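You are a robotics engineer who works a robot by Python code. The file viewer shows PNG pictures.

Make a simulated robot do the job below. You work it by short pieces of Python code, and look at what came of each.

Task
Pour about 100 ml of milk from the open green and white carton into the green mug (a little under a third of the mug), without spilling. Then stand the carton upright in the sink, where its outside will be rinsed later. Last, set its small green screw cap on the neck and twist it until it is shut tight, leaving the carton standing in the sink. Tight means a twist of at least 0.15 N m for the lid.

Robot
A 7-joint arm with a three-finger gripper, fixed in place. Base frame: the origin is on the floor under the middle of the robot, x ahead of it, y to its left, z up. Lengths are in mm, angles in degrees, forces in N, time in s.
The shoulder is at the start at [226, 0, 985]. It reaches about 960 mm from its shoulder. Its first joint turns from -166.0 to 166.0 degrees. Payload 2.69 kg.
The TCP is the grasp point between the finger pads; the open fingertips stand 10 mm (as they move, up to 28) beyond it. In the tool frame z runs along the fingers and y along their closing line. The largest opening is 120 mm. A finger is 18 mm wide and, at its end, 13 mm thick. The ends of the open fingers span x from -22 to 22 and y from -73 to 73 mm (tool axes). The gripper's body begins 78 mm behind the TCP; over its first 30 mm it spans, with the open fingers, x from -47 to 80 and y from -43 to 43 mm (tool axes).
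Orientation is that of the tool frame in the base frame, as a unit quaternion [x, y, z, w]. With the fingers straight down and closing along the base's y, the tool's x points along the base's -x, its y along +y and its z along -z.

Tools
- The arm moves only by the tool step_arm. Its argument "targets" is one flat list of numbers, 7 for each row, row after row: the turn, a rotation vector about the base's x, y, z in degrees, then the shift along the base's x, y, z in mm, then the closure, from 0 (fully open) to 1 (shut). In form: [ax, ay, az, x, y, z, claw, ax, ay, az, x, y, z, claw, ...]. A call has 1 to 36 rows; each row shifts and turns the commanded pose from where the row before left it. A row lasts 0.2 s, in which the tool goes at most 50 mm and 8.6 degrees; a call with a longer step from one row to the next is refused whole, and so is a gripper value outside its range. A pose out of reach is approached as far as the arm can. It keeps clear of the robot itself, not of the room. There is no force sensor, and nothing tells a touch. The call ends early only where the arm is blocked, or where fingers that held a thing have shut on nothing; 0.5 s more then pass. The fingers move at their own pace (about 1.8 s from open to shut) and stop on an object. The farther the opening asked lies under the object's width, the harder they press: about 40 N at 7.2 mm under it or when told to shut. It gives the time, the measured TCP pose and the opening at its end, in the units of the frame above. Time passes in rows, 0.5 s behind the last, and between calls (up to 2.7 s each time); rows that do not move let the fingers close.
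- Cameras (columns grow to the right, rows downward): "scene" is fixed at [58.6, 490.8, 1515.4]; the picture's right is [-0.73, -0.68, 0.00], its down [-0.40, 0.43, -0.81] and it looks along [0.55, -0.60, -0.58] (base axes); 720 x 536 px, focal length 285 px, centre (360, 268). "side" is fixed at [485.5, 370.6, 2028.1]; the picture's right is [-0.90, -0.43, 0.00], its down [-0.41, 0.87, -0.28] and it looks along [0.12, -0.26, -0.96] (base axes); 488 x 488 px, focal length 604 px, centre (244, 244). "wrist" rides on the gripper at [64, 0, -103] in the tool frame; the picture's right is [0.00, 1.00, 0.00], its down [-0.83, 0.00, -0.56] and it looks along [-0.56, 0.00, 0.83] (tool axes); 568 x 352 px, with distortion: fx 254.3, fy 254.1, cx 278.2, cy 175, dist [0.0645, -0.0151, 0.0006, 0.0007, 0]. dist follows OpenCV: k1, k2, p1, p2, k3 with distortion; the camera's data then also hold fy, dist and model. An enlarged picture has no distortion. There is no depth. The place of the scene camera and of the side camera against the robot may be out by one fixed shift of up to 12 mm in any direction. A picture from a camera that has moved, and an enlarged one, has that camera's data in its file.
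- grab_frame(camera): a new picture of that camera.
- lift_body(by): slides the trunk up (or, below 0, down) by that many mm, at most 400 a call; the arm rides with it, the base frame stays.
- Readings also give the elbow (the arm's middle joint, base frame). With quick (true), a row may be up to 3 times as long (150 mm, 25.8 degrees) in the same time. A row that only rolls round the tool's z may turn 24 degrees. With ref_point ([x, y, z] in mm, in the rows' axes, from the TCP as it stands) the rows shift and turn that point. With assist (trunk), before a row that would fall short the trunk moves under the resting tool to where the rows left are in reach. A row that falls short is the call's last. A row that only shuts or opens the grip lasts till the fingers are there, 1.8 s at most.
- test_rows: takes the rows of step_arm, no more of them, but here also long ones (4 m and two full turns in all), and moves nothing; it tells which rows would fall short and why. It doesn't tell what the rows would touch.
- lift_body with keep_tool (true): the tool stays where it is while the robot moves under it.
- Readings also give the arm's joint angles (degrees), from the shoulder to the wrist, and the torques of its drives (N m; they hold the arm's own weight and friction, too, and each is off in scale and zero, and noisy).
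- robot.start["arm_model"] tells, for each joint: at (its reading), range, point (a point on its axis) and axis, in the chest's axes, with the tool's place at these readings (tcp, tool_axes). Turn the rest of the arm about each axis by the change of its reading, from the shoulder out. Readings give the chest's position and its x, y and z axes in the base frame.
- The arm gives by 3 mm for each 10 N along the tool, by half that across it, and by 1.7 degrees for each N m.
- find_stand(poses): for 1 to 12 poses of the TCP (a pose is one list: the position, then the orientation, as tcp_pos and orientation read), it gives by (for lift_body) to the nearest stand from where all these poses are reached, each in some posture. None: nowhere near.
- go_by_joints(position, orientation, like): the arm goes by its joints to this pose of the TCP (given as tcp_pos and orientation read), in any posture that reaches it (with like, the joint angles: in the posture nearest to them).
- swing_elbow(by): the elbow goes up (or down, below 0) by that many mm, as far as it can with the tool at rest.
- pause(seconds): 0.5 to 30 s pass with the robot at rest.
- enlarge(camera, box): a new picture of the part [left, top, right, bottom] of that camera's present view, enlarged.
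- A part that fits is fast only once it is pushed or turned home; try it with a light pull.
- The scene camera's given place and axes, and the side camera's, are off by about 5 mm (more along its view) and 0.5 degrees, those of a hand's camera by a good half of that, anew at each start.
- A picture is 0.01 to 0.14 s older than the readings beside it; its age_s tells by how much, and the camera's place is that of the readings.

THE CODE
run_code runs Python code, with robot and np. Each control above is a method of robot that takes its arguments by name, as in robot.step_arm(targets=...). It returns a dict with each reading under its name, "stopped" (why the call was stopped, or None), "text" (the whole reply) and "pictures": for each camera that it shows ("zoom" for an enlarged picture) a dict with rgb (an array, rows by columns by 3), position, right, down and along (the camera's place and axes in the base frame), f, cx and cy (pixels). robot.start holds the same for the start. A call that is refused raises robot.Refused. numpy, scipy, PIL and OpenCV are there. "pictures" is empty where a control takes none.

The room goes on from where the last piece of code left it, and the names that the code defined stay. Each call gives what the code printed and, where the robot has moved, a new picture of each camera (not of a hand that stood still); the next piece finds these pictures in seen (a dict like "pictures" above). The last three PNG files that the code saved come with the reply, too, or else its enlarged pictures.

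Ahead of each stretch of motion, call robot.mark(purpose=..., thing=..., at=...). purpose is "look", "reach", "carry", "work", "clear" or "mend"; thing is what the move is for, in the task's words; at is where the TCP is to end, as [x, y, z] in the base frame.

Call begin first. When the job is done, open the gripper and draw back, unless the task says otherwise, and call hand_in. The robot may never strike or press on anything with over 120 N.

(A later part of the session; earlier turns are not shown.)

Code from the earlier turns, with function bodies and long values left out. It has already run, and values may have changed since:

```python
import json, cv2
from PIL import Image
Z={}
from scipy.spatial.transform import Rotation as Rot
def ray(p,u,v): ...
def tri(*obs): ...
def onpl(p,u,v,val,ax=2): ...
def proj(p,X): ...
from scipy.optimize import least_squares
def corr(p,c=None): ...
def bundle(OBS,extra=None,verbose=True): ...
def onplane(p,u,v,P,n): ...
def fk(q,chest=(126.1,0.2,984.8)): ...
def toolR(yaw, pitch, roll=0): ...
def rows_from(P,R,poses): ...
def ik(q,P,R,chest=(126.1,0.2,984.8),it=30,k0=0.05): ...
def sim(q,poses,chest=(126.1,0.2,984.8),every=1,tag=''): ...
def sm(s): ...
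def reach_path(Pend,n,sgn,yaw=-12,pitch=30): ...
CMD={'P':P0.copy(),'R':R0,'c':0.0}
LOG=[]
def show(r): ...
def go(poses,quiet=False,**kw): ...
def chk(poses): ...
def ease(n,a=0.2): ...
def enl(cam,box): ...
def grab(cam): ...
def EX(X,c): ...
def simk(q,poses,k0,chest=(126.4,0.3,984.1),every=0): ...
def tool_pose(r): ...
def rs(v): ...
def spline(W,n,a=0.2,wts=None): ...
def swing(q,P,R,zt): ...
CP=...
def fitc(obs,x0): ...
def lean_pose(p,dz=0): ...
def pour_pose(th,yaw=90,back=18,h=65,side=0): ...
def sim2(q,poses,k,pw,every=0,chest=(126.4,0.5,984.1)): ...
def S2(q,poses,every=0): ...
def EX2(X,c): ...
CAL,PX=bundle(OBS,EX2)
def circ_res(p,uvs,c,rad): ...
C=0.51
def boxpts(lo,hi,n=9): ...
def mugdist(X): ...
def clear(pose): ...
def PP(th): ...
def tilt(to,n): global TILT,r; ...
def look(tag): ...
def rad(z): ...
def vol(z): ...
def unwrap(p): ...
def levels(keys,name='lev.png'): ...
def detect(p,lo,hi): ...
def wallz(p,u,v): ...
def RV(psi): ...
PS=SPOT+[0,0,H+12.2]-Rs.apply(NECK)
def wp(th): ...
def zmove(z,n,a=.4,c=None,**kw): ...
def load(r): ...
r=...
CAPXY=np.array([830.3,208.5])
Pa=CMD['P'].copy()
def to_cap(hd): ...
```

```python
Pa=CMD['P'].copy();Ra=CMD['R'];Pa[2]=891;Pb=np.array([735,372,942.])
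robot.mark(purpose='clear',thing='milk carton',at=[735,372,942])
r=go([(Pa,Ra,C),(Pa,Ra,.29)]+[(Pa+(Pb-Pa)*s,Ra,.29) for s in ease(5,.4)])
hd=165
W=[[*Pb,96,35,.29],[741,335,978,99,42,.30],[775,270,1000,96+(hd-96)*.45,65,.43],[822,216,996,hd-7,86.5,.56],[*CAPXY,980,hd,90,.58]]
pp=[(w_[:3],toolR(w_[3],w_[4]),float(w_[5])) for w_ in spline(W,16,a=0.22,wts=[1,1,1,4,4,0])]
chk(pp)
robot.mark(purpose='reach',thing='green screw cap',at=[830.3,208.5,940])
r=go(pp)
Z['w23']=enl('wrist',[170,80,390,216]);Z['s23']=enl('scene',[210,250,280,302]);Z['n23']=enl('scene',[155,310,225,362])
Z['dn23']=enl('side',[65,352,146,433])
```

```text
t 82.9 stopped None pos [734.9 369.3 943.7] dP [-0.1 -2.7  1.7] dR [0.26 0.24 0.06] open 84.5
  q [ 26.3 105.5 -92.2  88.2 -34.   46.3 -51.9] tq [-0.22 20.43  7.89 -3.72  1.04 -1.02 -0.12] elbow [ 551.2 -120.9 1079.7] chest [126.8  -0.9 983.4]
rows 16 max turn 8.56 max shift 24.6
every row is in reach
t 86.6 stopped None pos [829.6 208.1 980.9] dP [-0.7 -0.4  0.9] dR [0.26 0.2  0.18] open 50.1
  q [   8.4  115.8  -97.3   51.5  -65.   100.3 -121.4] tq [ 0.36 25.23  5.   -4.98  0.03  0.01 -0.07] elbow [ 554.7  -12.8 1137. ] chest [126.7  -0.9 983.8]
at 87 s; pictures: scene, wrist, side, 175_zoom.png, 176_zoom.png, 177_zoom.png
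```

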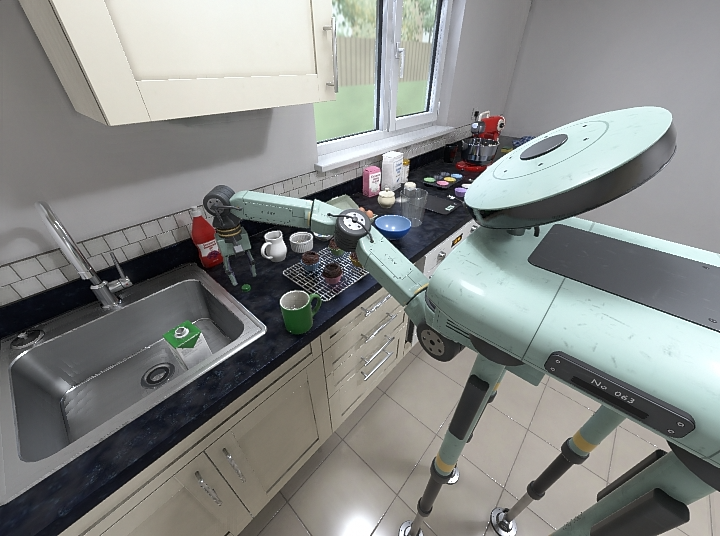

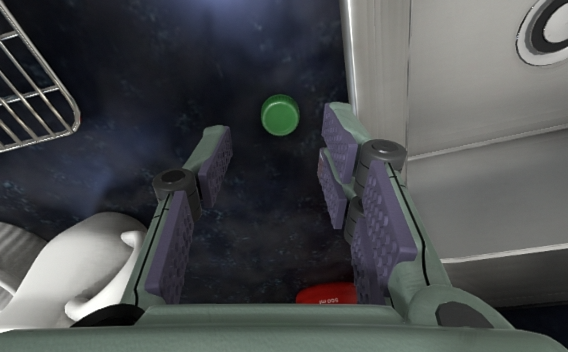

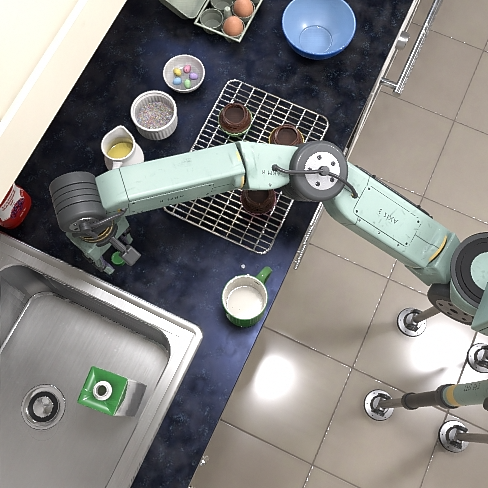

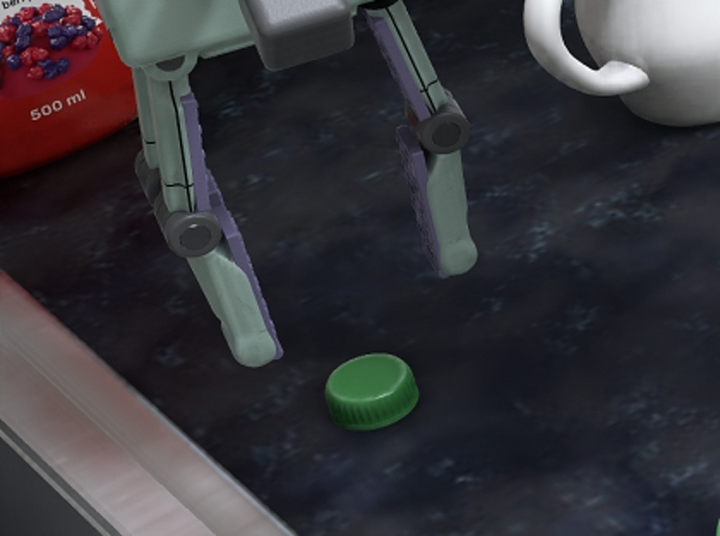

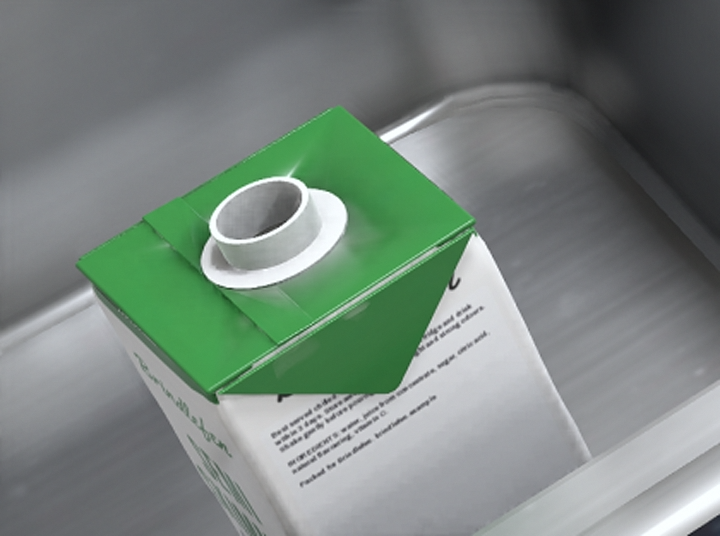

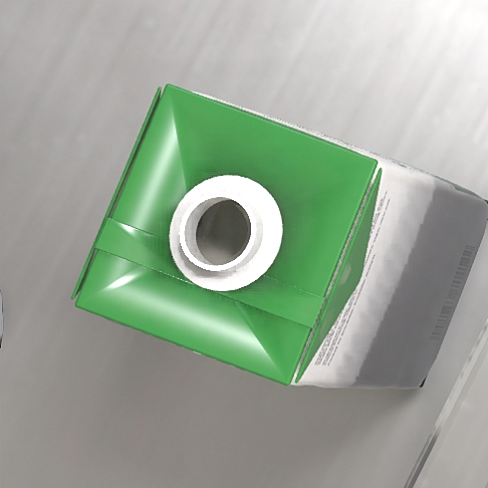

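```python
Z['w23']=enl('wrist',[190,80,370,192]);Z['d23']=enl('side',[80,220,160,300])
of=[(Z['n23'],'neck',259,211,1.5),(Z['n23'],'bl',209,393,2),(Z['n23'],'br',77,263,2),(Z['n23'],'fl',475,221,2),(Z['n23'],'fr',338,106,2),
    (Z['dn23'],'neck',217.5,231.5,1.5),(Z['dn23'],'fr',167,84,2),(Z['dn23'],'fl',377,160,2),(Z['dn23'],'bl',289,385,2),(Z['dn23'],'br',76,305,2),(Z['dn23'],'Bl',420,388,2)]
xs=fitc(of,[729,435,958,96,0,0])
NK=xs[:3]+Rot.from_euler('ZYX',xs[3:],degrees=True).apply([0,0,12.2]);print(NK)
print(proj(corr(Z['w23']),PX['cap']))
```

```text
fit [727.29 433.95 958.16  96.23  -0.13  -0.22] res [ 0.08 -1.15 -0.66  0.99 -1.55  1.04  1.11  0.11  0.93 -0.05  0.08 -0.71 -0.33 -0.67  0.75 -0.1   0.18  0.38 -0.95  0.51  0.2  -0.14]
[727.24 433.92 970.36]
[[286.87 118.39]]
at 87 s; pictures: 179_zoom.png, 180_zoom.png
```

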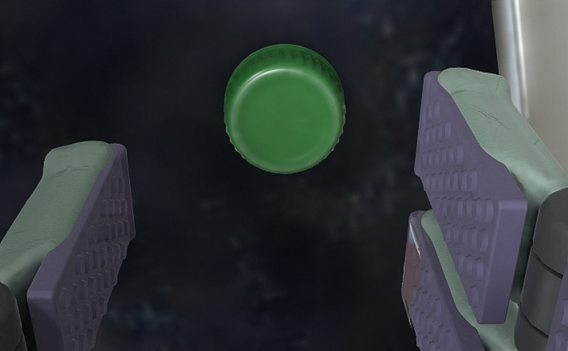

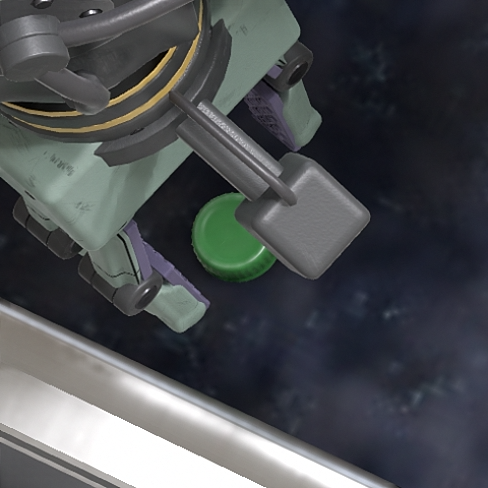

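```python
Pm,Rm=tool_pose(r)
w,s_,d=corr(Z['w23']),corr(Z['s23']),corr(Z['d23'])
a=tri((w,425,73),(s_,283,355),(d,210,304));b=tri((w,125,146),(s_,439,276),(d,292,153))
print('pad corners',a,b,Rm.inv().apply(a[0]-Pm),Rm.inv().apply(b[0]-Pm))
ct=tri((w,285,120),(s_,366,377),(corr(Z['scap']),231,229));print('cap top',ct,Rm.inv().apply(ct[0]-Pm))
bw=[(284,44),(250,54),(318,54),(232,74),(337,74)];bs=[(370,430),(400,420),(418,397),(340,425)];bd=[(238,281),(265,272),(281,240)]
s=least_squares(lambda v:circ_res(Z['w23'],bw,np.r_[ct[0][:2],v[0]],v[1])+circ_res(Z['s23'],bs,np.r_[ct[0][:2],v[0]],v[1])+circ_res(Z['scap'],bd,np.r_[ct[0][:2],v[0]],v[1]),[908,13]);print('cap bottom z, r',s.x,s.fun)
```

```text
pad corners (array([815.41, 236.2 , 951.92]), array([0.78, 0.17, 0.86])) (array([814.75, 183.75, 953.2 ]), array([0.95, 0.28, 1.04])) [20.77 23.43 29.16] [  8.01 -27.43  27.64]
cap top (array([830.91, 208.34, 917.88]), array([0.41, 0.28, 0.18])) [-1.49  0.35 63.02]
cap bottom z, r [906.82  13.54] [-0.36  0.11 -0.56  0.32 -0.48 -0.03  0.04 -0.24 -0.29  0.59  0.88  0.03]
at 87 s; pictures: none, as the robot has not moved
```

```python
Pa=CMD['P'].copy();Pb=np.array([831.2,210.3,938.0]);Ra=CMD['R'];CC=0.85
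r=go([(Pa+(Pb-Pa)*s,Ra,.58+.1*s) for s in ease(6,.4)]+[(Pb,Ra,.68),(Pb,Ra,CC)])
Z['w24']=enl('wrist',[200,100,350,193]);Z['s24']=enl('scene',[215,262,275,307]);Z['d24']=enl('side',[80,220,160,300])
```

```text
t 89.6 stopped None pos [831.2 209.  938.8] dP [ 0.  -1.3  0.8] dR [0.14 0.21 0.18] open 26.5
  q [  10.1  113.   -98.1   56.1  -66.3   96.3 -119.3] tq [ 0.21 25.73  5.58 -4.21  0.02  0.04 -0.05] elbow [ 558.4  -21.6 1122.1] chest [126.7  -0.9 983.8]
at 90 s; pictures: scene, wrist, side, 182_zoom.png, 183_zoom.png, 184_zoom.png
```

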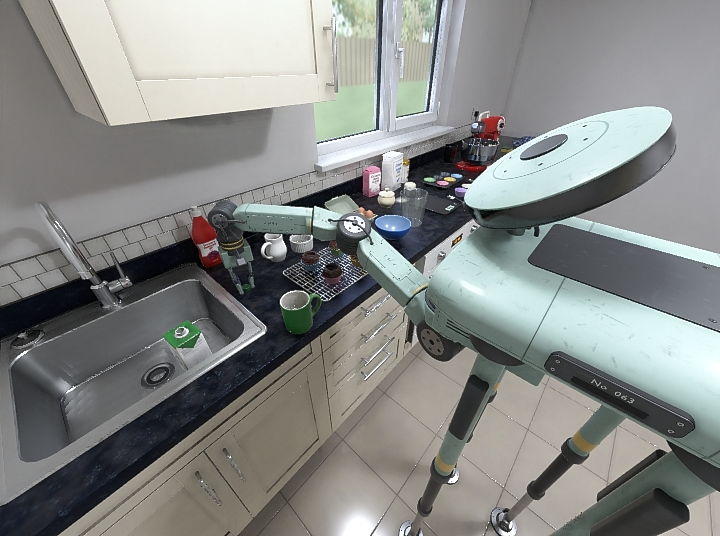

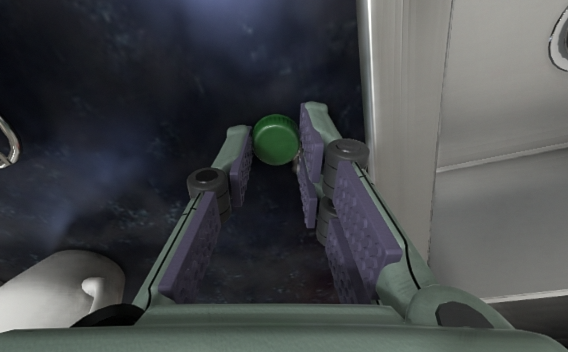

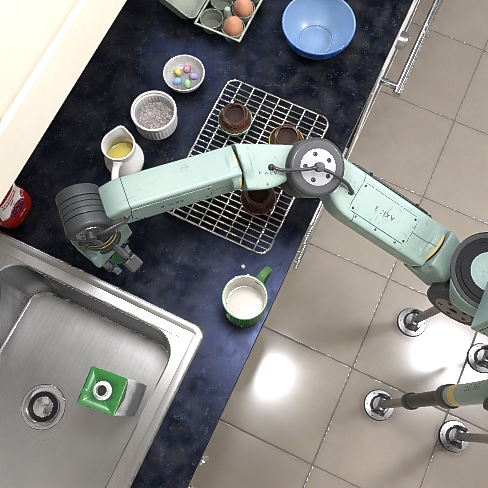

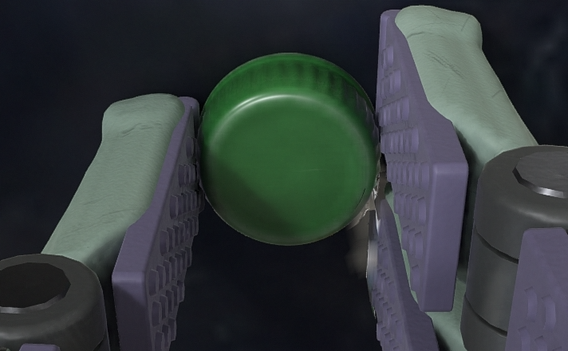

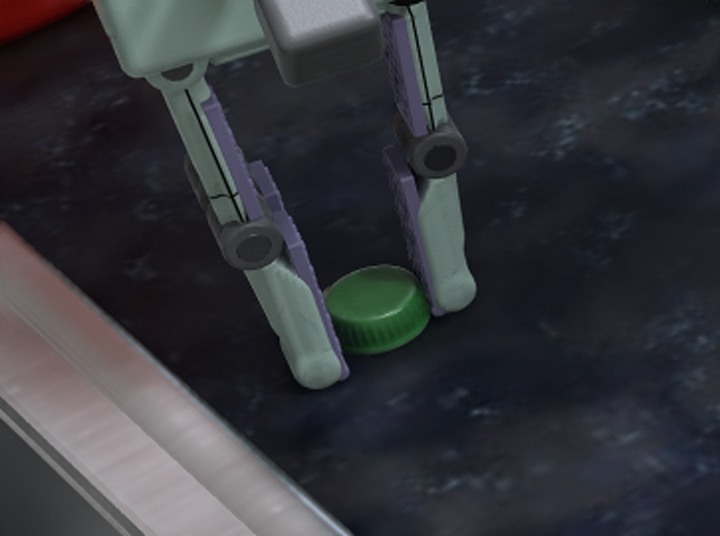

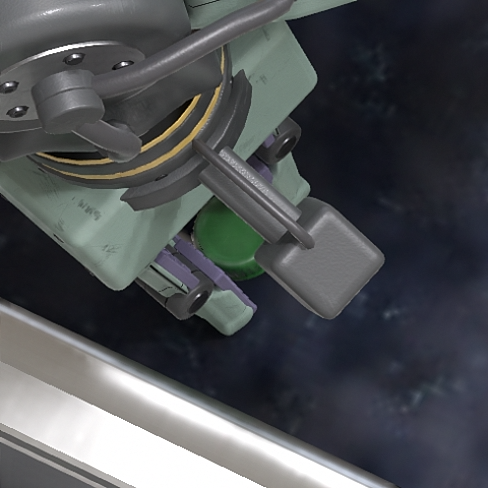

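```python
robot.mark(purpose='carry',thing='green screw cap',at=[727.5,435,998])
r=robot.lift_body(by=45);CMD['P']=CMD['P']+[0,0,45];show(r);LOG.append(r)
if 20<r['opening']<29:
    W=[[*CMD['P'],165],[800,282,1010,182],[755,375,1020,205],[727.5,435,1014,220]]
    pp=[(w_[:3],toolR(w_[3],90),CC) for w_ in spline(W,14,a=0.35,wts=[1,1,1,1])]
    chk(pp)
    r=go(pp)
Z['w25']=enl('wrist',[190,70,370,182]);Z['s25']=enl('scene',[155,305,215,350]);Z['d25']=enl('side',[65,352,146,433])
```

```text
t 90.7 stopped None pos [832.  209.4 981.6] dP [ 0.8 -0.9 -1.4] dR [0.13 0.1  0.07] open 26.5
  q [  10.   113.6  -99.7   56.2  -64.9   95.5 -119.6] tq [-0.03 26.82  5.69 -4.96  0.18  0.13 -0.07] elbow [ 559.8  -21.6 1168.1] chest [ 126.5   -0.2 1030.1]
rows 14 max turn 6.26 max shift 27.9
every row is in reach
t 93.8 stopped None pos [ 728.8  433.2 1014.3] dP [ 1.3 -1.8  0.3] dR [ 0.11  0.04 -0.12] open 26.5
  q [ -19.3  111.9  -96.4   40.9  -70.7  102.3 -158.8] tq [ 0.76 27.12  4.05 -3.06 -0.06 -0.02  0.02] elbow [ 531.9  143.6 1164.4] chest [ 126.1   -0.2 1030.2]
at 94 s; pictures: scene, wrist, side, 189_zoom.png, 190_zoom.png, 191_zoom.png
```

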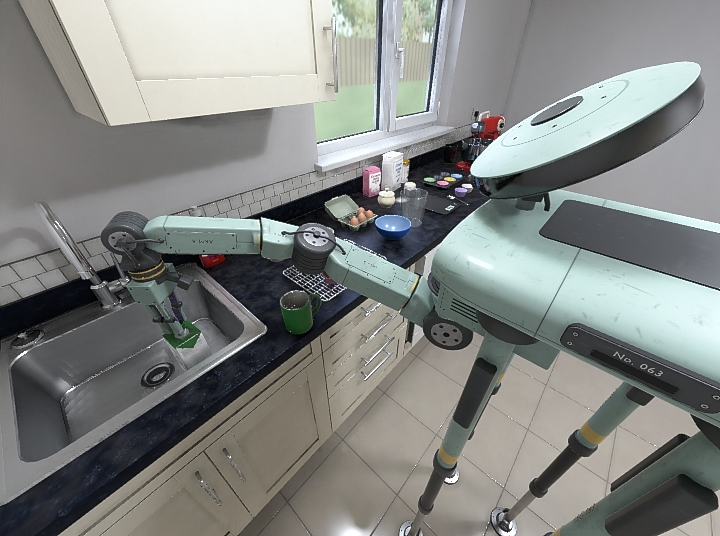

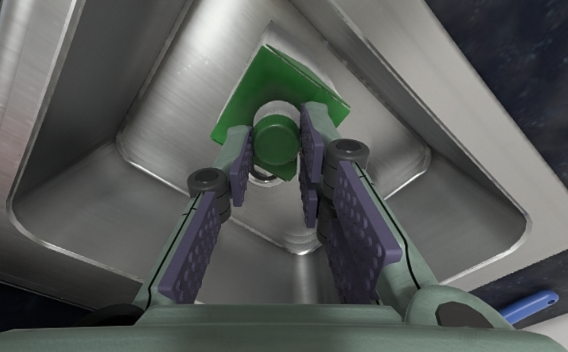

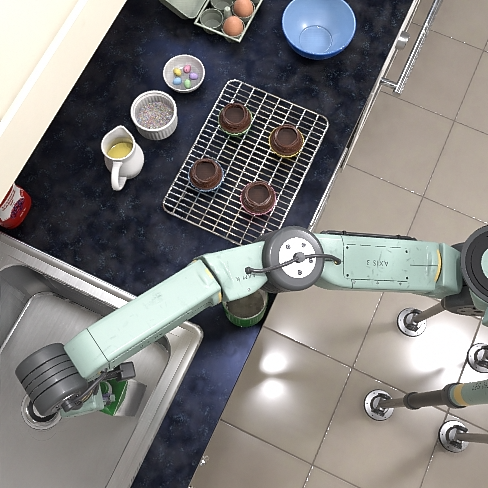

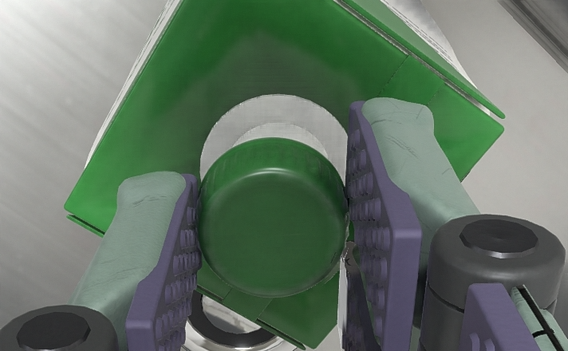

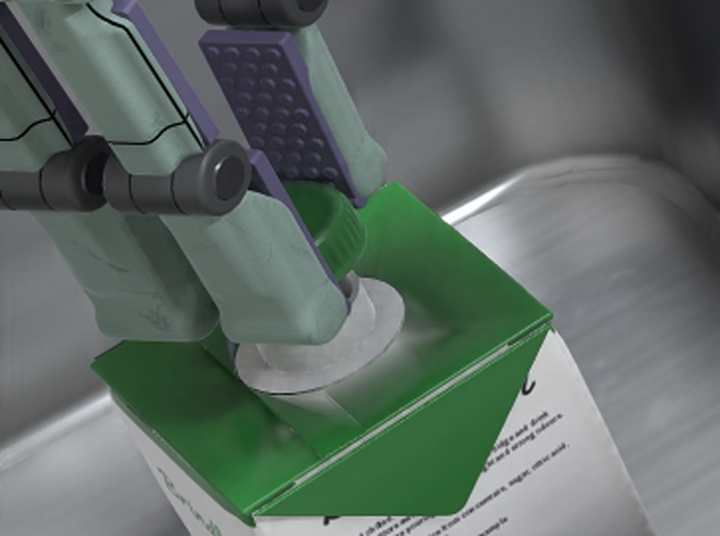

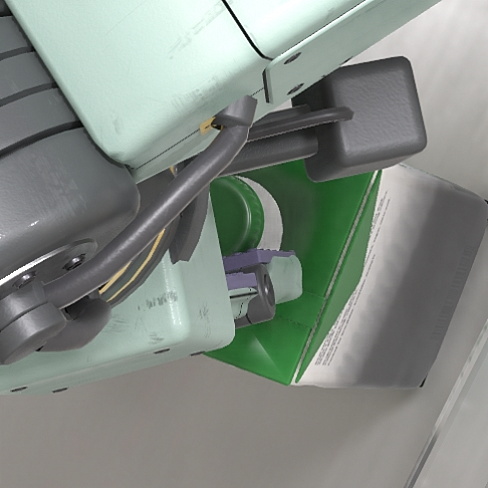

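```python
Pm,Rm=tool_pose(r);P24,R24=tool_pose(LOG[-3])
c24=tri((corr(Z['w24']),289,171),(corr(Z['s24']),371,292));k24=tri((corr(Z['s24']),349,376),(corr(Z['d24']),256,307));k25=tri((corr(Z['s25']),351,306),(corr(Z['d25']),295,252))
print(c24,k24,k25)
cap25=k25[0]+(Rm*R24.inv()).apply(c24[0]-k24[0]);print('cap top via pad corner',cap25,'minus neck',cap25-NK)
bs=[(366,238),(361,258),(346,274)];bd=[(265,217),(260,197),(248,182),(260,240)]
s=least_squares(lambda v:circ_res(Z['s25'],bs,v,13.54)+circ_res(Z['d25'],bd,v,13.54),cap25-[0,0,11]);print('cap bottom fixed cams',s.x,s.x-NK,s.fun)
# wrist camera alone: cap bottom circle, carton corners and flange
bw=[(275,137),(240,146),(310,146),(210,173),(340,173),(200,205)]
zb=Pm[2]-32
s=least_squares(lambda v:circ_res(Z['w25'],bw,np.r_[v[:2],zb],v[2]),[727,434,13.5]);cb=np.r_[s.x[:2],zb];print('wrist cap bottom',cb,s.x[2],s.fun)
fl_=[(276,94),(201,165),(222,117),(330,117),(248,100),(305,100)]
s=least_squares(lambda v:circ_res(Z['w25'],fl_,np.r_[v[:2],xs[2]+1],v[2]),[727,434,16]);print('wrist flange',s.x,s.fun,'cap-flange',cb[:2]-s.x[:2])
print('flange r side',np.linalg.norm(onpl(corr(Z['dn23']),228,175,xs[2]+1.5)-onpl(corr(Z['dn23']),224,291,xs[2]+1.5))/2)
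print('br',onpl(corr(Z['w25']),504,128,xs[2]),'fr',onpl(corr(Z['w25']),64,208,xs[2]),[xs[:3]+Rot.from_euler('z',xs[3],degrees=True).apply(CP[k]) for k in ('bl','fr')])
```

```text
(array([832.42, 207.13, 916.56]), array([0.19, 0.19])) (array([814.59, 225.81, 908.18]), array([0.06, 0.06])) (array([701.89, 429.03, 983.83]), array([0.03, 0.03]))
cap top via pad corner [727.41 432.76 992.32] minus neck [ 0.17 -1.16 21.96]
cap bottom fixed cams [726.   431.43 982.4 ] [-1.25 -2.49 12.04] [-0.35  0.14 -0.01  0.07  0.1   0.13 -0.1 ]
wrist cap bottom [730.3  433.22 982.3 ] 13.64017049101054 [ 0.13 -0.07 -0.03 -0.08 -0.03  0.06]
wrist flange [731.58 434.44  15.54] [ 0.13  0.05 -0.1  -0.07 -0.05  0.04] cap-flange [-1.28 -1.23]
flange r side 16.121790655213736
br [695.27 464.48 958.16] fr [768.33 405.54 958.16] [array([690.79, 463.26, 958.16]), array([763.78, 404.63, 958.16])]
at 94 s; pictures: none, as the robot has not moved
```

```python
def vforce(r,ref):
    p,R_,pts,axs=fk(np.array(r['joint angles']));lev=np.array([np.cross(p-pts[i],[0,0,1])@axs[i] for i in (1,2,3)])/1000
    return float(-lev@(np.array(r['joint torques'])-np.array(ref['joint torques']))[1:4]/(lev@lev))
REF=r
Pa=CMD['P'].copy();Ra=CMD['R']
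pp=[(Pa+np.array([.8*min(1,2*s),1.5*min(1,2*s),-15.5*s]),Ra,CC) for s in ease(6,.4)]
r=go(pp+[pp[-1]]);print('F',vforce(r,REF))
def lookc(tag):
    Z['w'+tag]=enl('wrist',[190,70,370,182]);Z['s'+tag]=enl('scene',[155,305,215,350]);Z['d'+tag]=enl('side',[65,352,146,433])
lookc('26')
```

```text
t 95.3 stopped None pos [ 729.4  435.2 1001.8] dP [ 1.1 -1.3  3.3] dR [ 0.25 -0.03 -0.12] open 26.5
  q [ -18.5  111.   -96.4   42.6  -70.9  101.  -157.9] tq [ 0.06 24.73  4.21 -2.71  0.17  0.17 -0.08] elbow [ 535.   141.  1155.4] chest [ 126.    -0.3 1030.3]
F 3.2969516443197313
at 95 s; pictures: scene, wrist, side, 194_zoom.png, 195_zoom.png, 196_zoom.png
```

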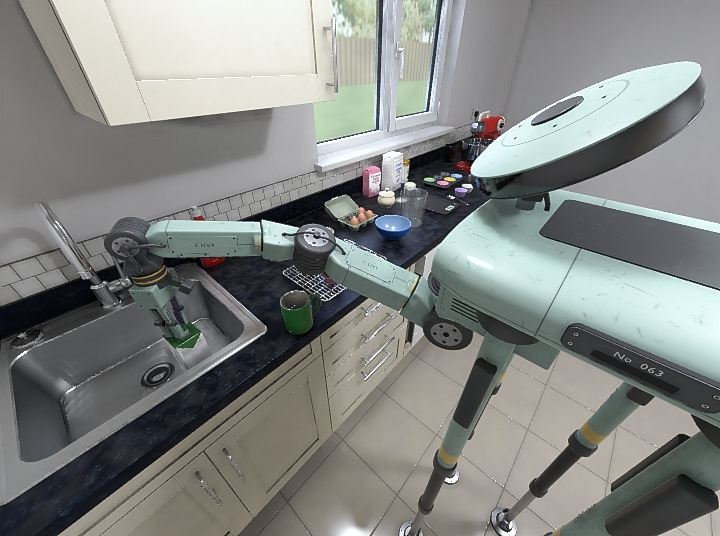

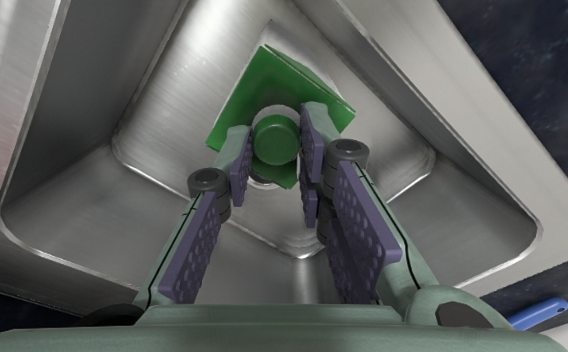

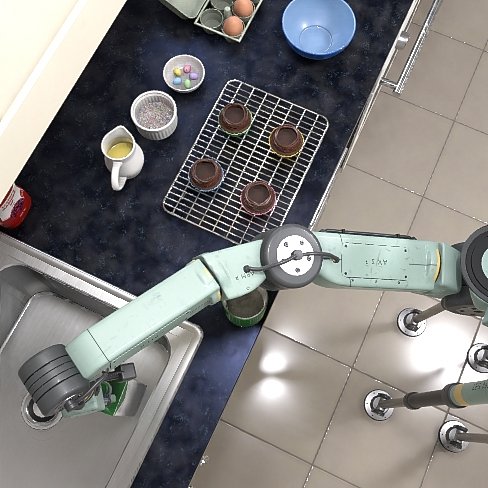

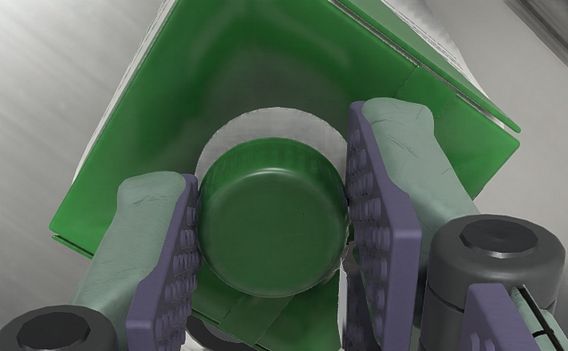

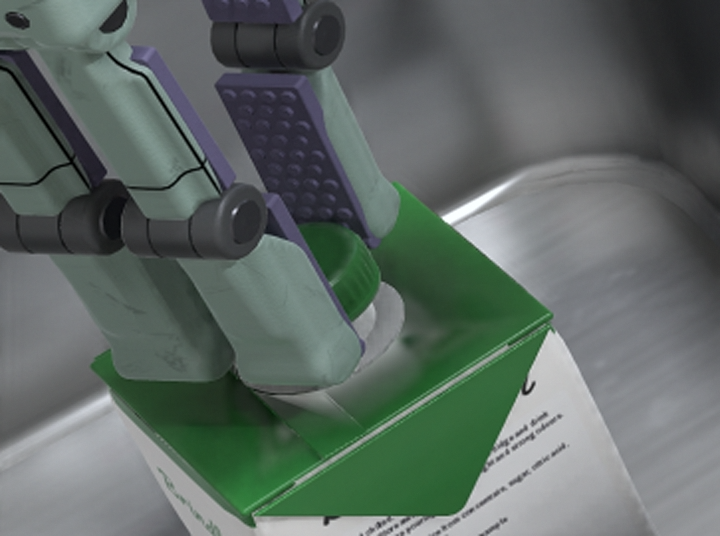

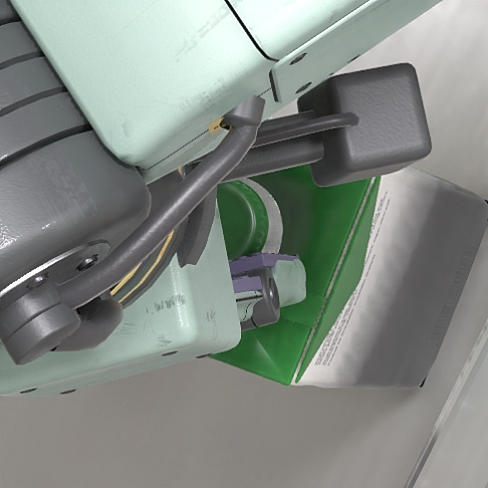

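```python
Pm,Rm=tool_pose(r)
k26=tri((corr(Z['s26']),364,349),(corr(Z['d26']),298,256));print(k26,'moved',k26[0]-k25[0])
zb=Pm[2]-32
s=least_squares(lambda v:circ_res(Z['w26'],bw,np.r_[v[:2],zb],v[2]),[727,434,13.5]);cb=np.r_[s.x[:2],zb];print('wrist cap bottom',cb,s.x[2])
print('wrist corners mid',(onpl(corr(Z['w26']),520,143,xs[2])+onpl(corr(Z['w26']),47,226,xs[2]))/2)
Z['w26z']=enl('wrist',[235,95,315,145]);Z['s26z']=enl('scene',[174,320,198,338]);Z['d26z']=enl('side',[88,376,118,406])
def overlay(p,circs,name):
    im=np.clip(p['rgb']*1.4,0,255).astype(np.uint8).copy()
    for c,rr,col in circs:
        a=np.radians(np.arange(0,360,10));X=np.array(c)+np.stack([rr*np.cos(a),rr*np.sin(a),0*a],1)
        for u,v in proj(corr(p),X): cv2.circle(im,(int(round(u)),int(round(v))),1,col,-1)
    Image.fromarray(im).save(name)
overlay(Z['s26z'],[(NK,13.54,(255,0,0)),(NK-[0,0,11],16.1,(0,0,255))],'a.png')
overlay(Z['d26z'],[(NK,13.54,(255,0,0)),(NK-[0,0,11],16.1,(0,0,255))],'b.png')
overlay(Z['w26z'],[(cb,13.6,(255,0,0)),(cb-[0,0,11],16.1,(0,0,255))],'lev.png')
```

```text
(array([703.31, 430.38, 970.79]), array([0.08, 0.08])) moved [  1.41   1.34 -13.04]
wrist cap bottom [730.33 435.19 969.8 ] 13.781566846803063
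wrist corners mid [730.53 435.68 958.16]
at 95 s; pictures: a.png, b.png, lev.png
```

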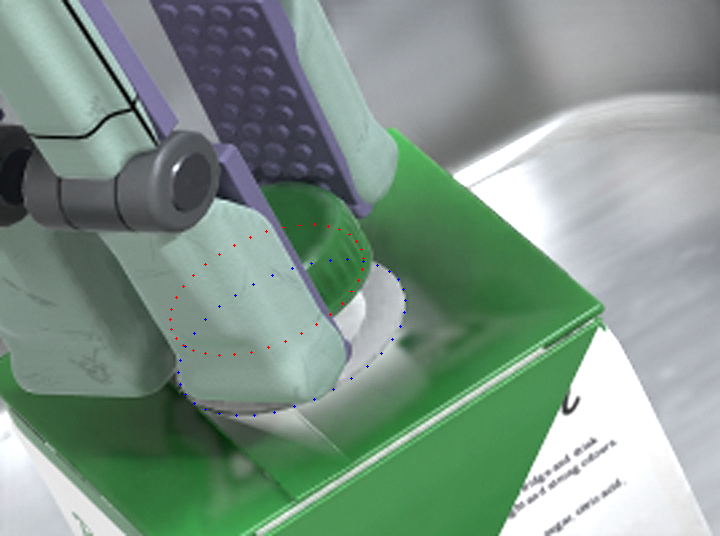

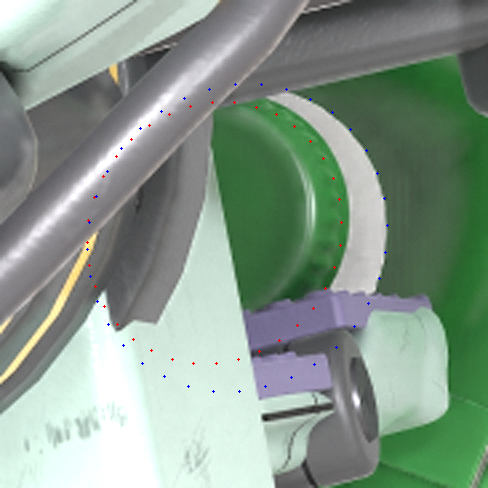

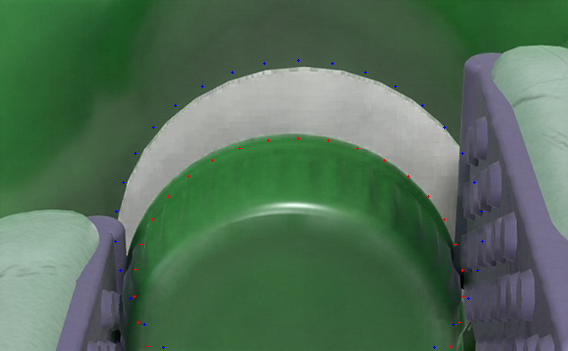

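```python
robot.mark(purpose='work',thing='green screw cap',at=[728.7,437.5,994])
Pa=CMD['P'].copy();Ra=CMD['R']
pp=[(Pa+np.array(d_),Ra,CC) for d_ in [(.3,.8,0),(.4,1.1,-.6),(.4,1.1,-1.8),(.4,1.1,-3),(.4,1.1,-3)]]
r=go(pp);print('F',vforce(r,REF))
def lookz(tag):
    Z['wz'+tag]=enl('wrist',[190,70,370,182]);Z['sz'+tag]=enl('scene',[166,314,206,344]);Z['dz'+tag]=enl('side',[73,361,133,421])
lookz('27')
```

```text
t 96.4 stopped None pos [729.2 435.9 998. ] dP [ 0.5 -1.7  2.5] dR [ 0.15 -0.07 -0.12] open 26.5
  q [ -18.6  110.8  -96.6   42.9  -71.1  100.7 -157.7] tq [-0.25 25.73  4.37 -3.07  0.34  0.21 -0.09] elbow [ 535.4  142.5 1154. ] chest [ 126.    -0.4 1030.2]
F 1.7429044703453493
at 96 s; pictures: scene, wrist, side, 202_zoom.png, 203_zoom.png, 204_zoom.png
```

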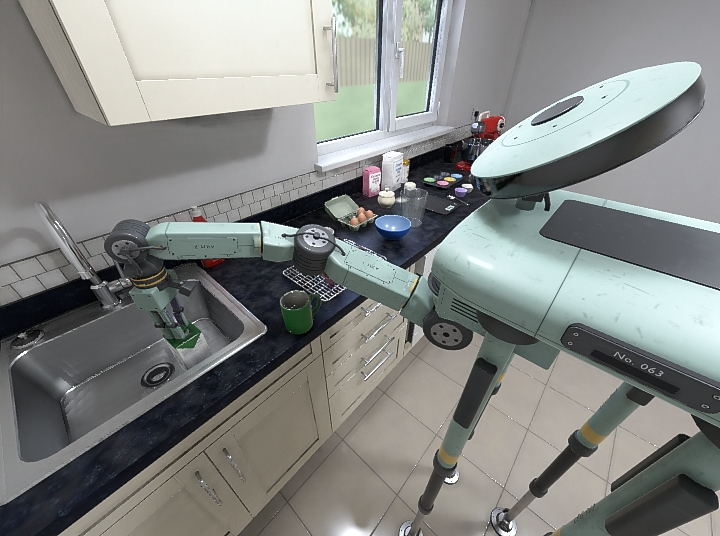

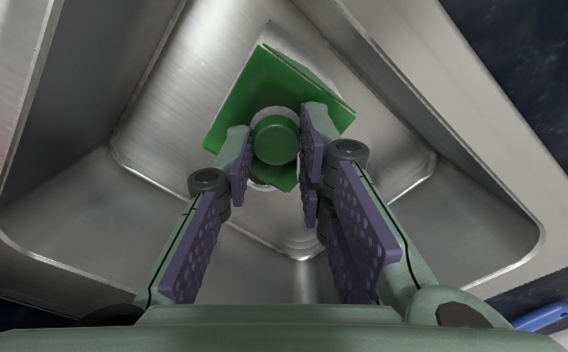

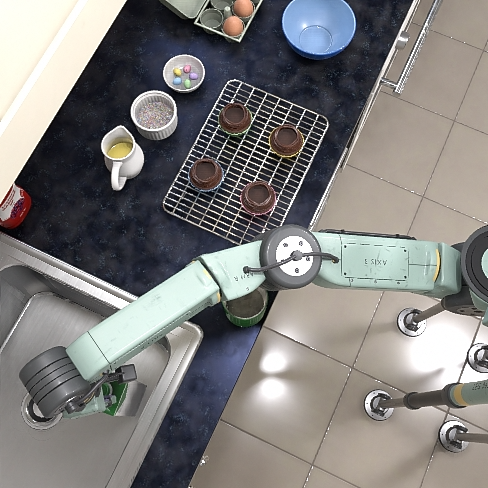

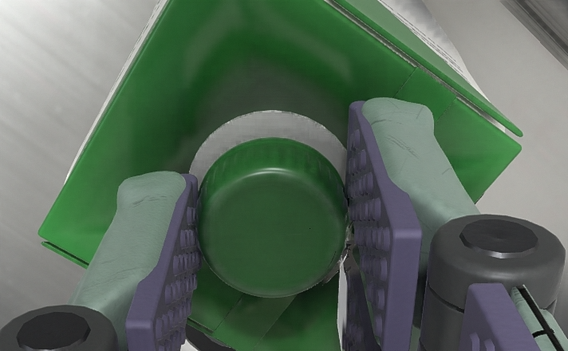

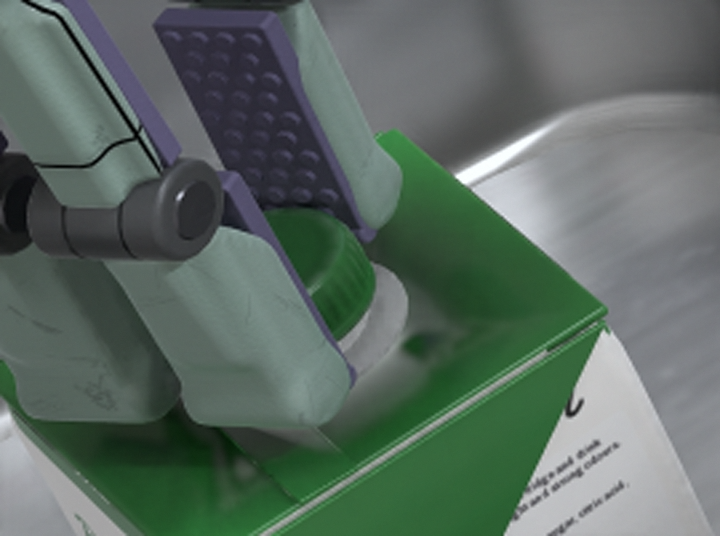

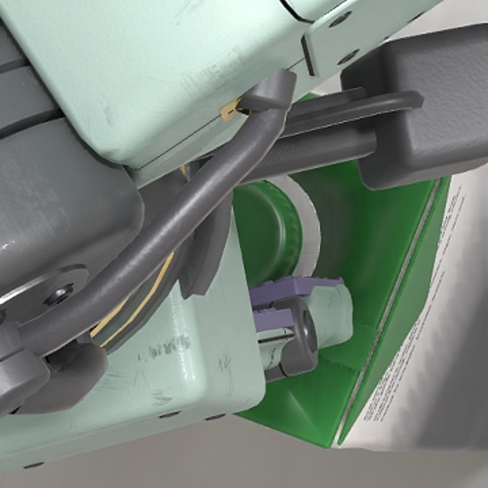

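```python
HD=220.
def twist(deg,dz,n,a=.15):
    global HD,r
    Pa=CMD['P'].copy()
    r=go([(Pa+[0,0,dz*s],toolR(HD-deg*s,90),CMD['c']) for s in ease(n,a)]);HD-=deg;print('  heading',HD,'F',round(vforce(r,REF),1))
r=zmove(991,3);print('F',vforce(r,REF))
twist(120,-1.2,17)
lookz('28')
```

```text
t 97.1 stopped None pos [729.9 435.2 996.7] dP [ 1.2 -2.4  5.7] dR [ 0.19 -0.18 -0.27] open 26.5
  q [ -18.4  110.7  -96.5   43.2  -71.1  100.5 -157.6] tq [ 0.94 18.4   2.52 -0.9   0.1   0.44 -0.03] elbow [ 536.9  140.3 1152.2] chest [ 125.4   -0.8 1029.7]
F 13.331740259393154
t 100.8 stopped None pos [729.5 436.3 996.1] dP [ 0.8 -1.3  6.3] dR [-0.09  0.07 -0.02] open 26.5
  q [ -19.3  113.7 -105.1   42.7  -63.    97.9  -39.5] tq [-0.25 20.15  2.52 -2.79 -0.32 -0.93  0.06] elbow [ 528.6  143.5 1165.4] chest [ 125.3   -1.  1029.3]
  heading 100.0 F 10.3
at 101 s; pictures: scene, wrist, side, 208_zoom.png, 209_zoom.png, 210_zoom.png
```

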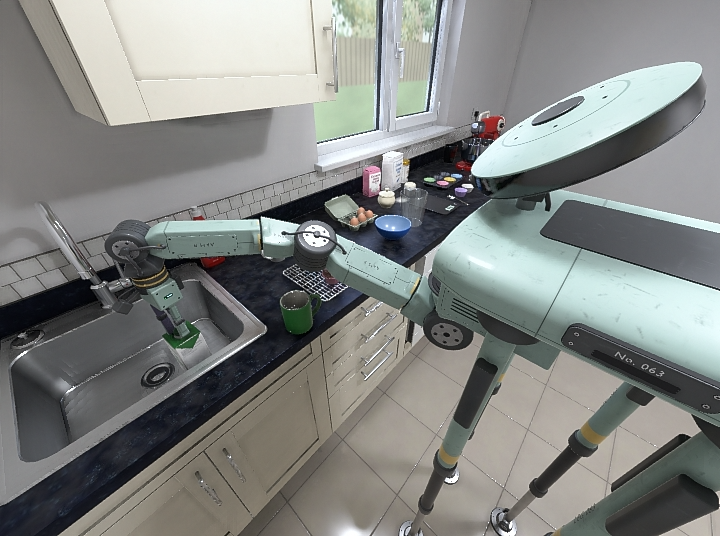

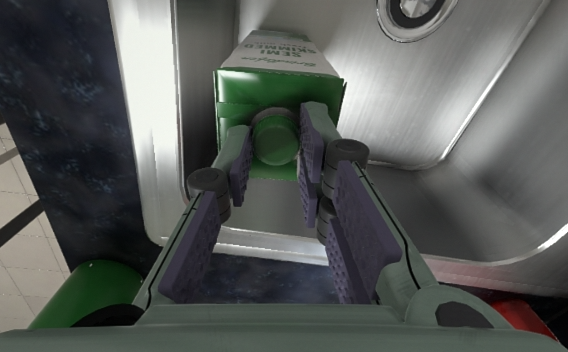

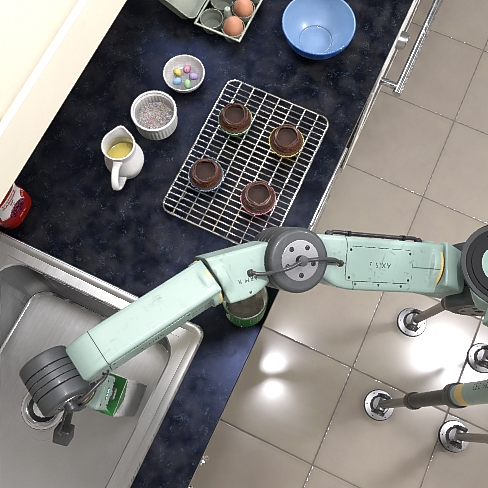

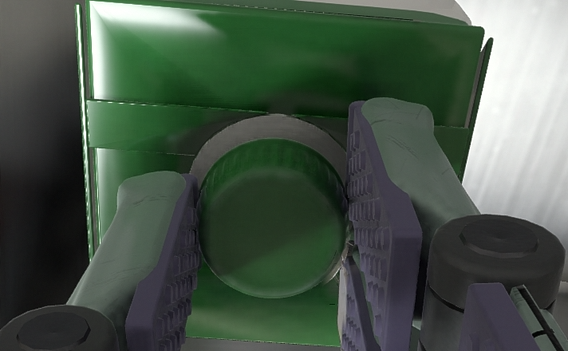

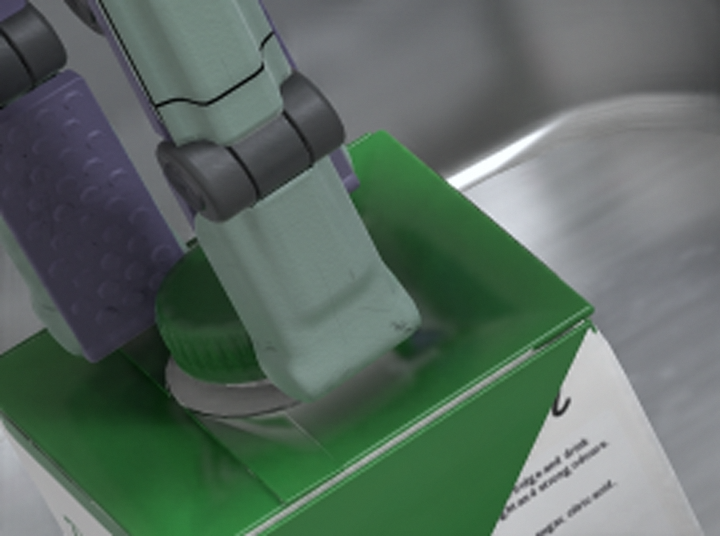

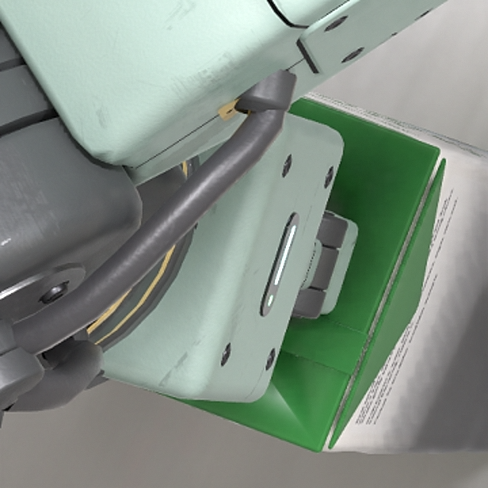

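```python
twist(135,-1.6,19)
while r['joint torques'][6]<0.2 and r['joint angles'][6]<150 and not r['stopped']:
    twist(min(24,165-r['joint angles'][6]),-0.25,3,a=0.05)
lookz('29')
```

```text
t 105.0 stopped None pos [728.3 436.  995.6] dP [-0.4 -1.6  7.4] dR [-0.36 -0.37 -0.06] open 26.5
  q [ -20.8  117.3 -115.5   43.1  -53.9   94.4   94. ] tq [ 0.9  19.31  2.29 -3.53  0.06  0.12  0.06] elbow [ 519.9  145.4 1184.8] chest [ 125.4   -0.9 1030.1]
  heading -35.0 F 10.8
t 106.0 stopped None pos [728.  433.9 994. ] dP [-0.7  -3.7   6.05] dR [-0.34  0.33 -0.18] open 26.5
  q [ -19.9  116.2 -112.1   43.5  -56.5   95.6  118.7] tq [-0.14 19.92  2.91 -3.48 -0.02 -1.6   0.15] elbow [ 523.8  140.7 1177.5] chest [ 125.2   -0.8 1030.8]
  heading -59.0 F 9.9
t 106.9 stopped None pos [728.3 434.  994.5] dP [-0.4 -3.6  6.8] dR [-0.1   0.24  0.46] open 26.5
  q [ -20.3  116.8 -114.1   43.3  -54.6   94.7  141.7] tq [ 0.48 18.26  2.48 -2.74 -0.05 -0.97  0.33] elbow [ 519.5  144.6 1179.5] chest [ 125.    -0.9 1030.8]
  heading -83.0 F 12.5
at 107 s; pictures: scene, wrist, side, 215_zoom.png, 216_zoom.png, 217_zoom.png
```

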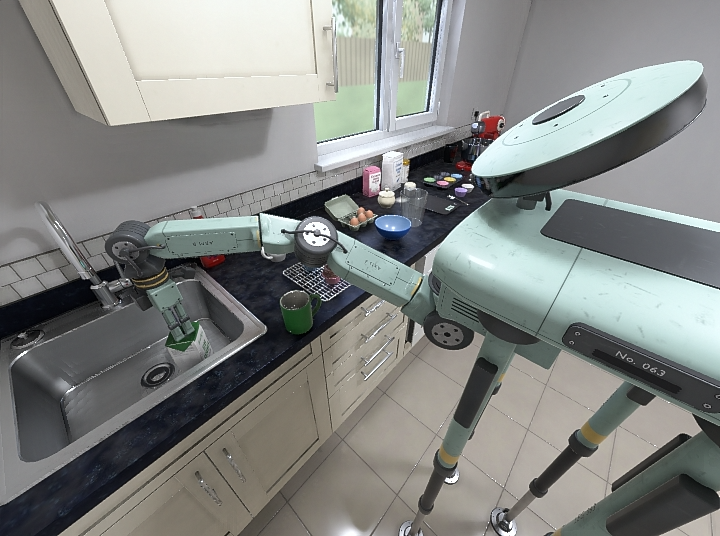

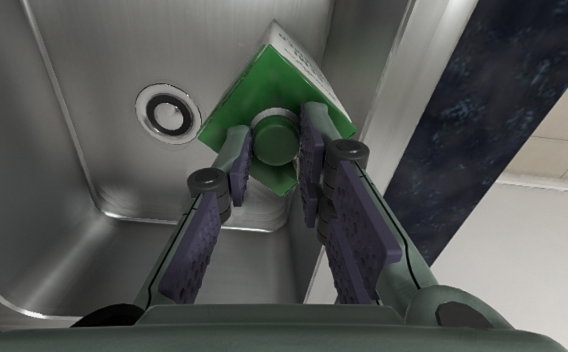

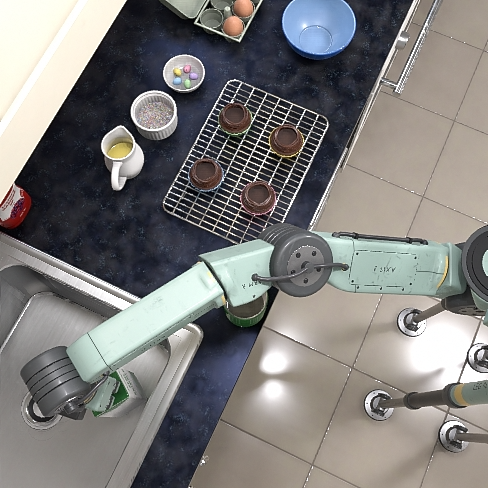

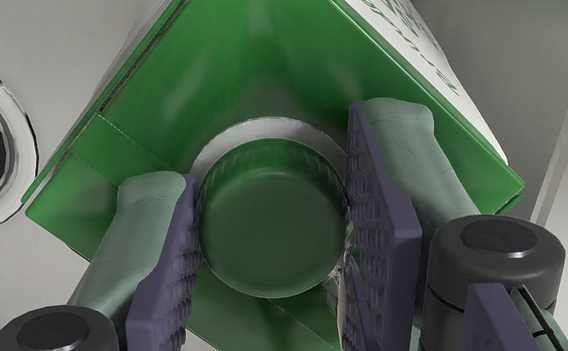

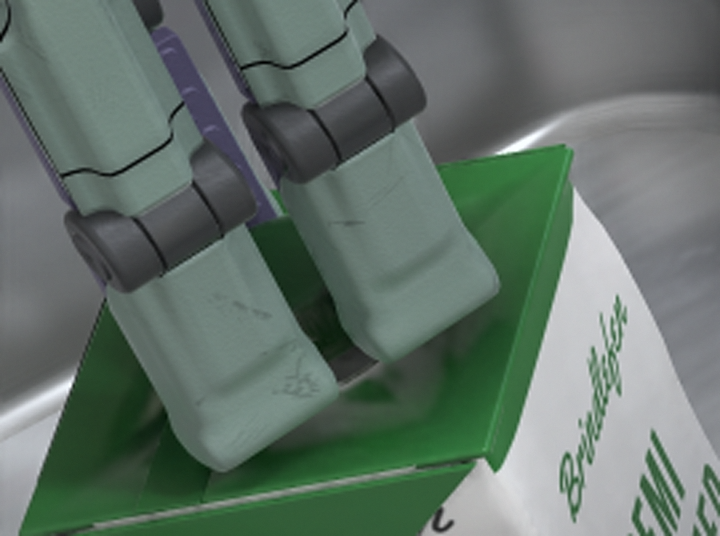

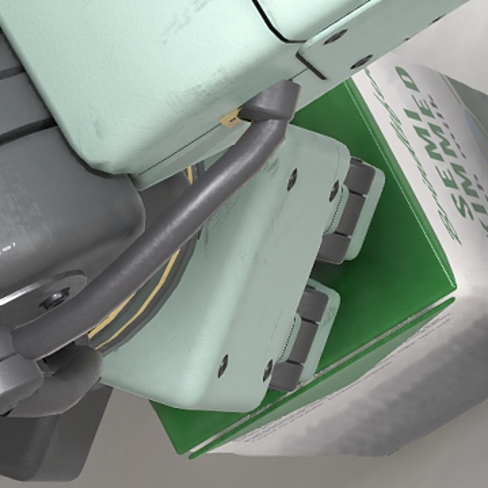

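```python
T=[]
for i in range(3):
    rr=robot.pause(seconds=0.5);T.append(rr['joint torques'])
T=np.array(T);print(T[:,6],T.mean(0));show(rr)
print('unloaded J7 readings',[x['joint torques'][6] for x in LOG[-13:-4]])
```

```text
[0.25 0.23 0.19] [ 0.16 18.24  2.26 -3.22 -0.14 -0.95  0.22]
t 108.4 stopped None pos [728.3 434.  994.5] dP [-0.4 -3.6  6.8] dR [0.06 0.41 0.38] open 26.5
  q [ -20.2  116.8 -114.1   43.4  -54.5   94.6  141.8] tq [ 0.13 18.11  2.09 -3.21 -0.13 -0.91  0.19] elbow [ 523.2  140.  1180.7] chest [ 125.1   -0.8 1030.8]
unloaded J7 readings [-0.23, -0.12, -0.07, -0.05, -0.07, 0.02, -0.08, -0.09, -0.03]
at 108 s; pictures: scene, wrist, side
```

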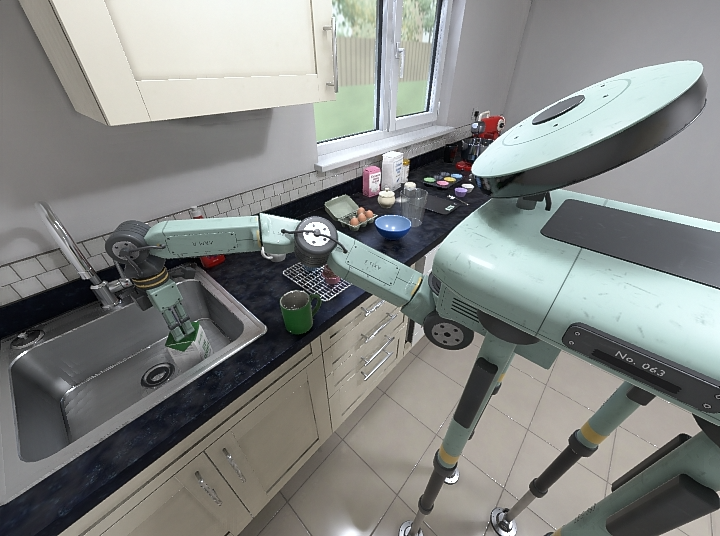

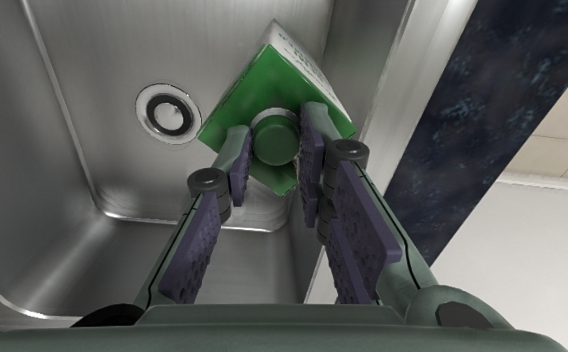

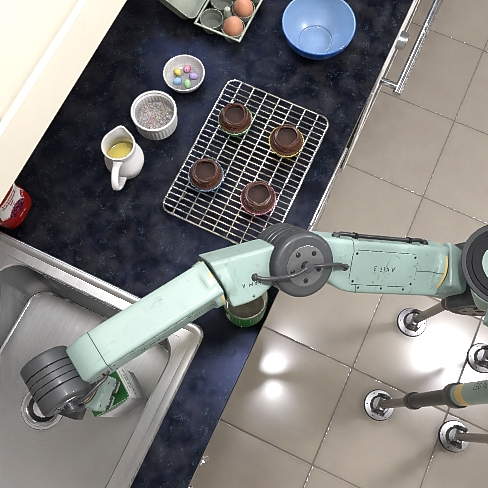

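```python
p,R_,pts,axs=fk(np.array(rr['joint angles']));tip=p+R_@[0,0,28]
Jl=np.array([np.cross(axs[i],tip-pts[i])[:2] for i in (4,5)])/1000
Fl=np.linalg.solve(Jl,T.mean(0)[4:6]);print('hand pushes sideways',Fl)
Pa=CMD['P'].copy();dxy=-np.clip(Fl*0.3,-1.5,1.5)
r=go([(Pa+np.r_[dxy,-4.0]*s,CMD['R'],CC) for s in (0.35,0.75,1)]);print('F',vforce(r,REF))
twist(14,0,5,a=.3)
T2=[r['joint torques']]+[robot.pause(seconds=0.5)['joint torques']];print(np.array(T2))
lookz('30')
```

```text
hand pushes sideways [2.32 2.83]
t 109.0 stopped None pos [728.2 433.5 994.5] dP [ 0.2  -3.25 10.8 ] dR [ 0.23  0.26 -0.03] open 26.5
  q [ -20.   116.9 -114.    43.7  -54.5   94.4  142.3] tq [-0.19 14.74  1.25 -0.61  0.18  0.02  0.19] elbow [ 525.3  141.8 1181.5] chest [ 124.9   -0.8 1030.9]
F 18.586160592112503
t 110.6 stopped None pos [726.4 434.6 994.1] dP [-1.6  -2.15 10.4 ] dR [0.18 0.31 0.35] open 26.5
  q [ -19.9  117.5 -115.2   44.4  -53.2   93.8  156. ] tq [ 0.76 12.99  0.76 -1.97 -0.66 -0.68  0.26] elbow [ 521.8  141.7 1182.4] chest [ 124.6   -0.6 1030.9]
  heading -97.0 F 20.5
[[ 0.76 12.99  0.76 -1.97 -0.66 -0.68  0.26]
 [ 0.78 13.44  0.86 -1.22 -0.57 -0.89  0.26]]
at 111 s; pictures: scene, wrist, side, 226_zoom.png, 227_zoom.png, 228_zoom.png
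```

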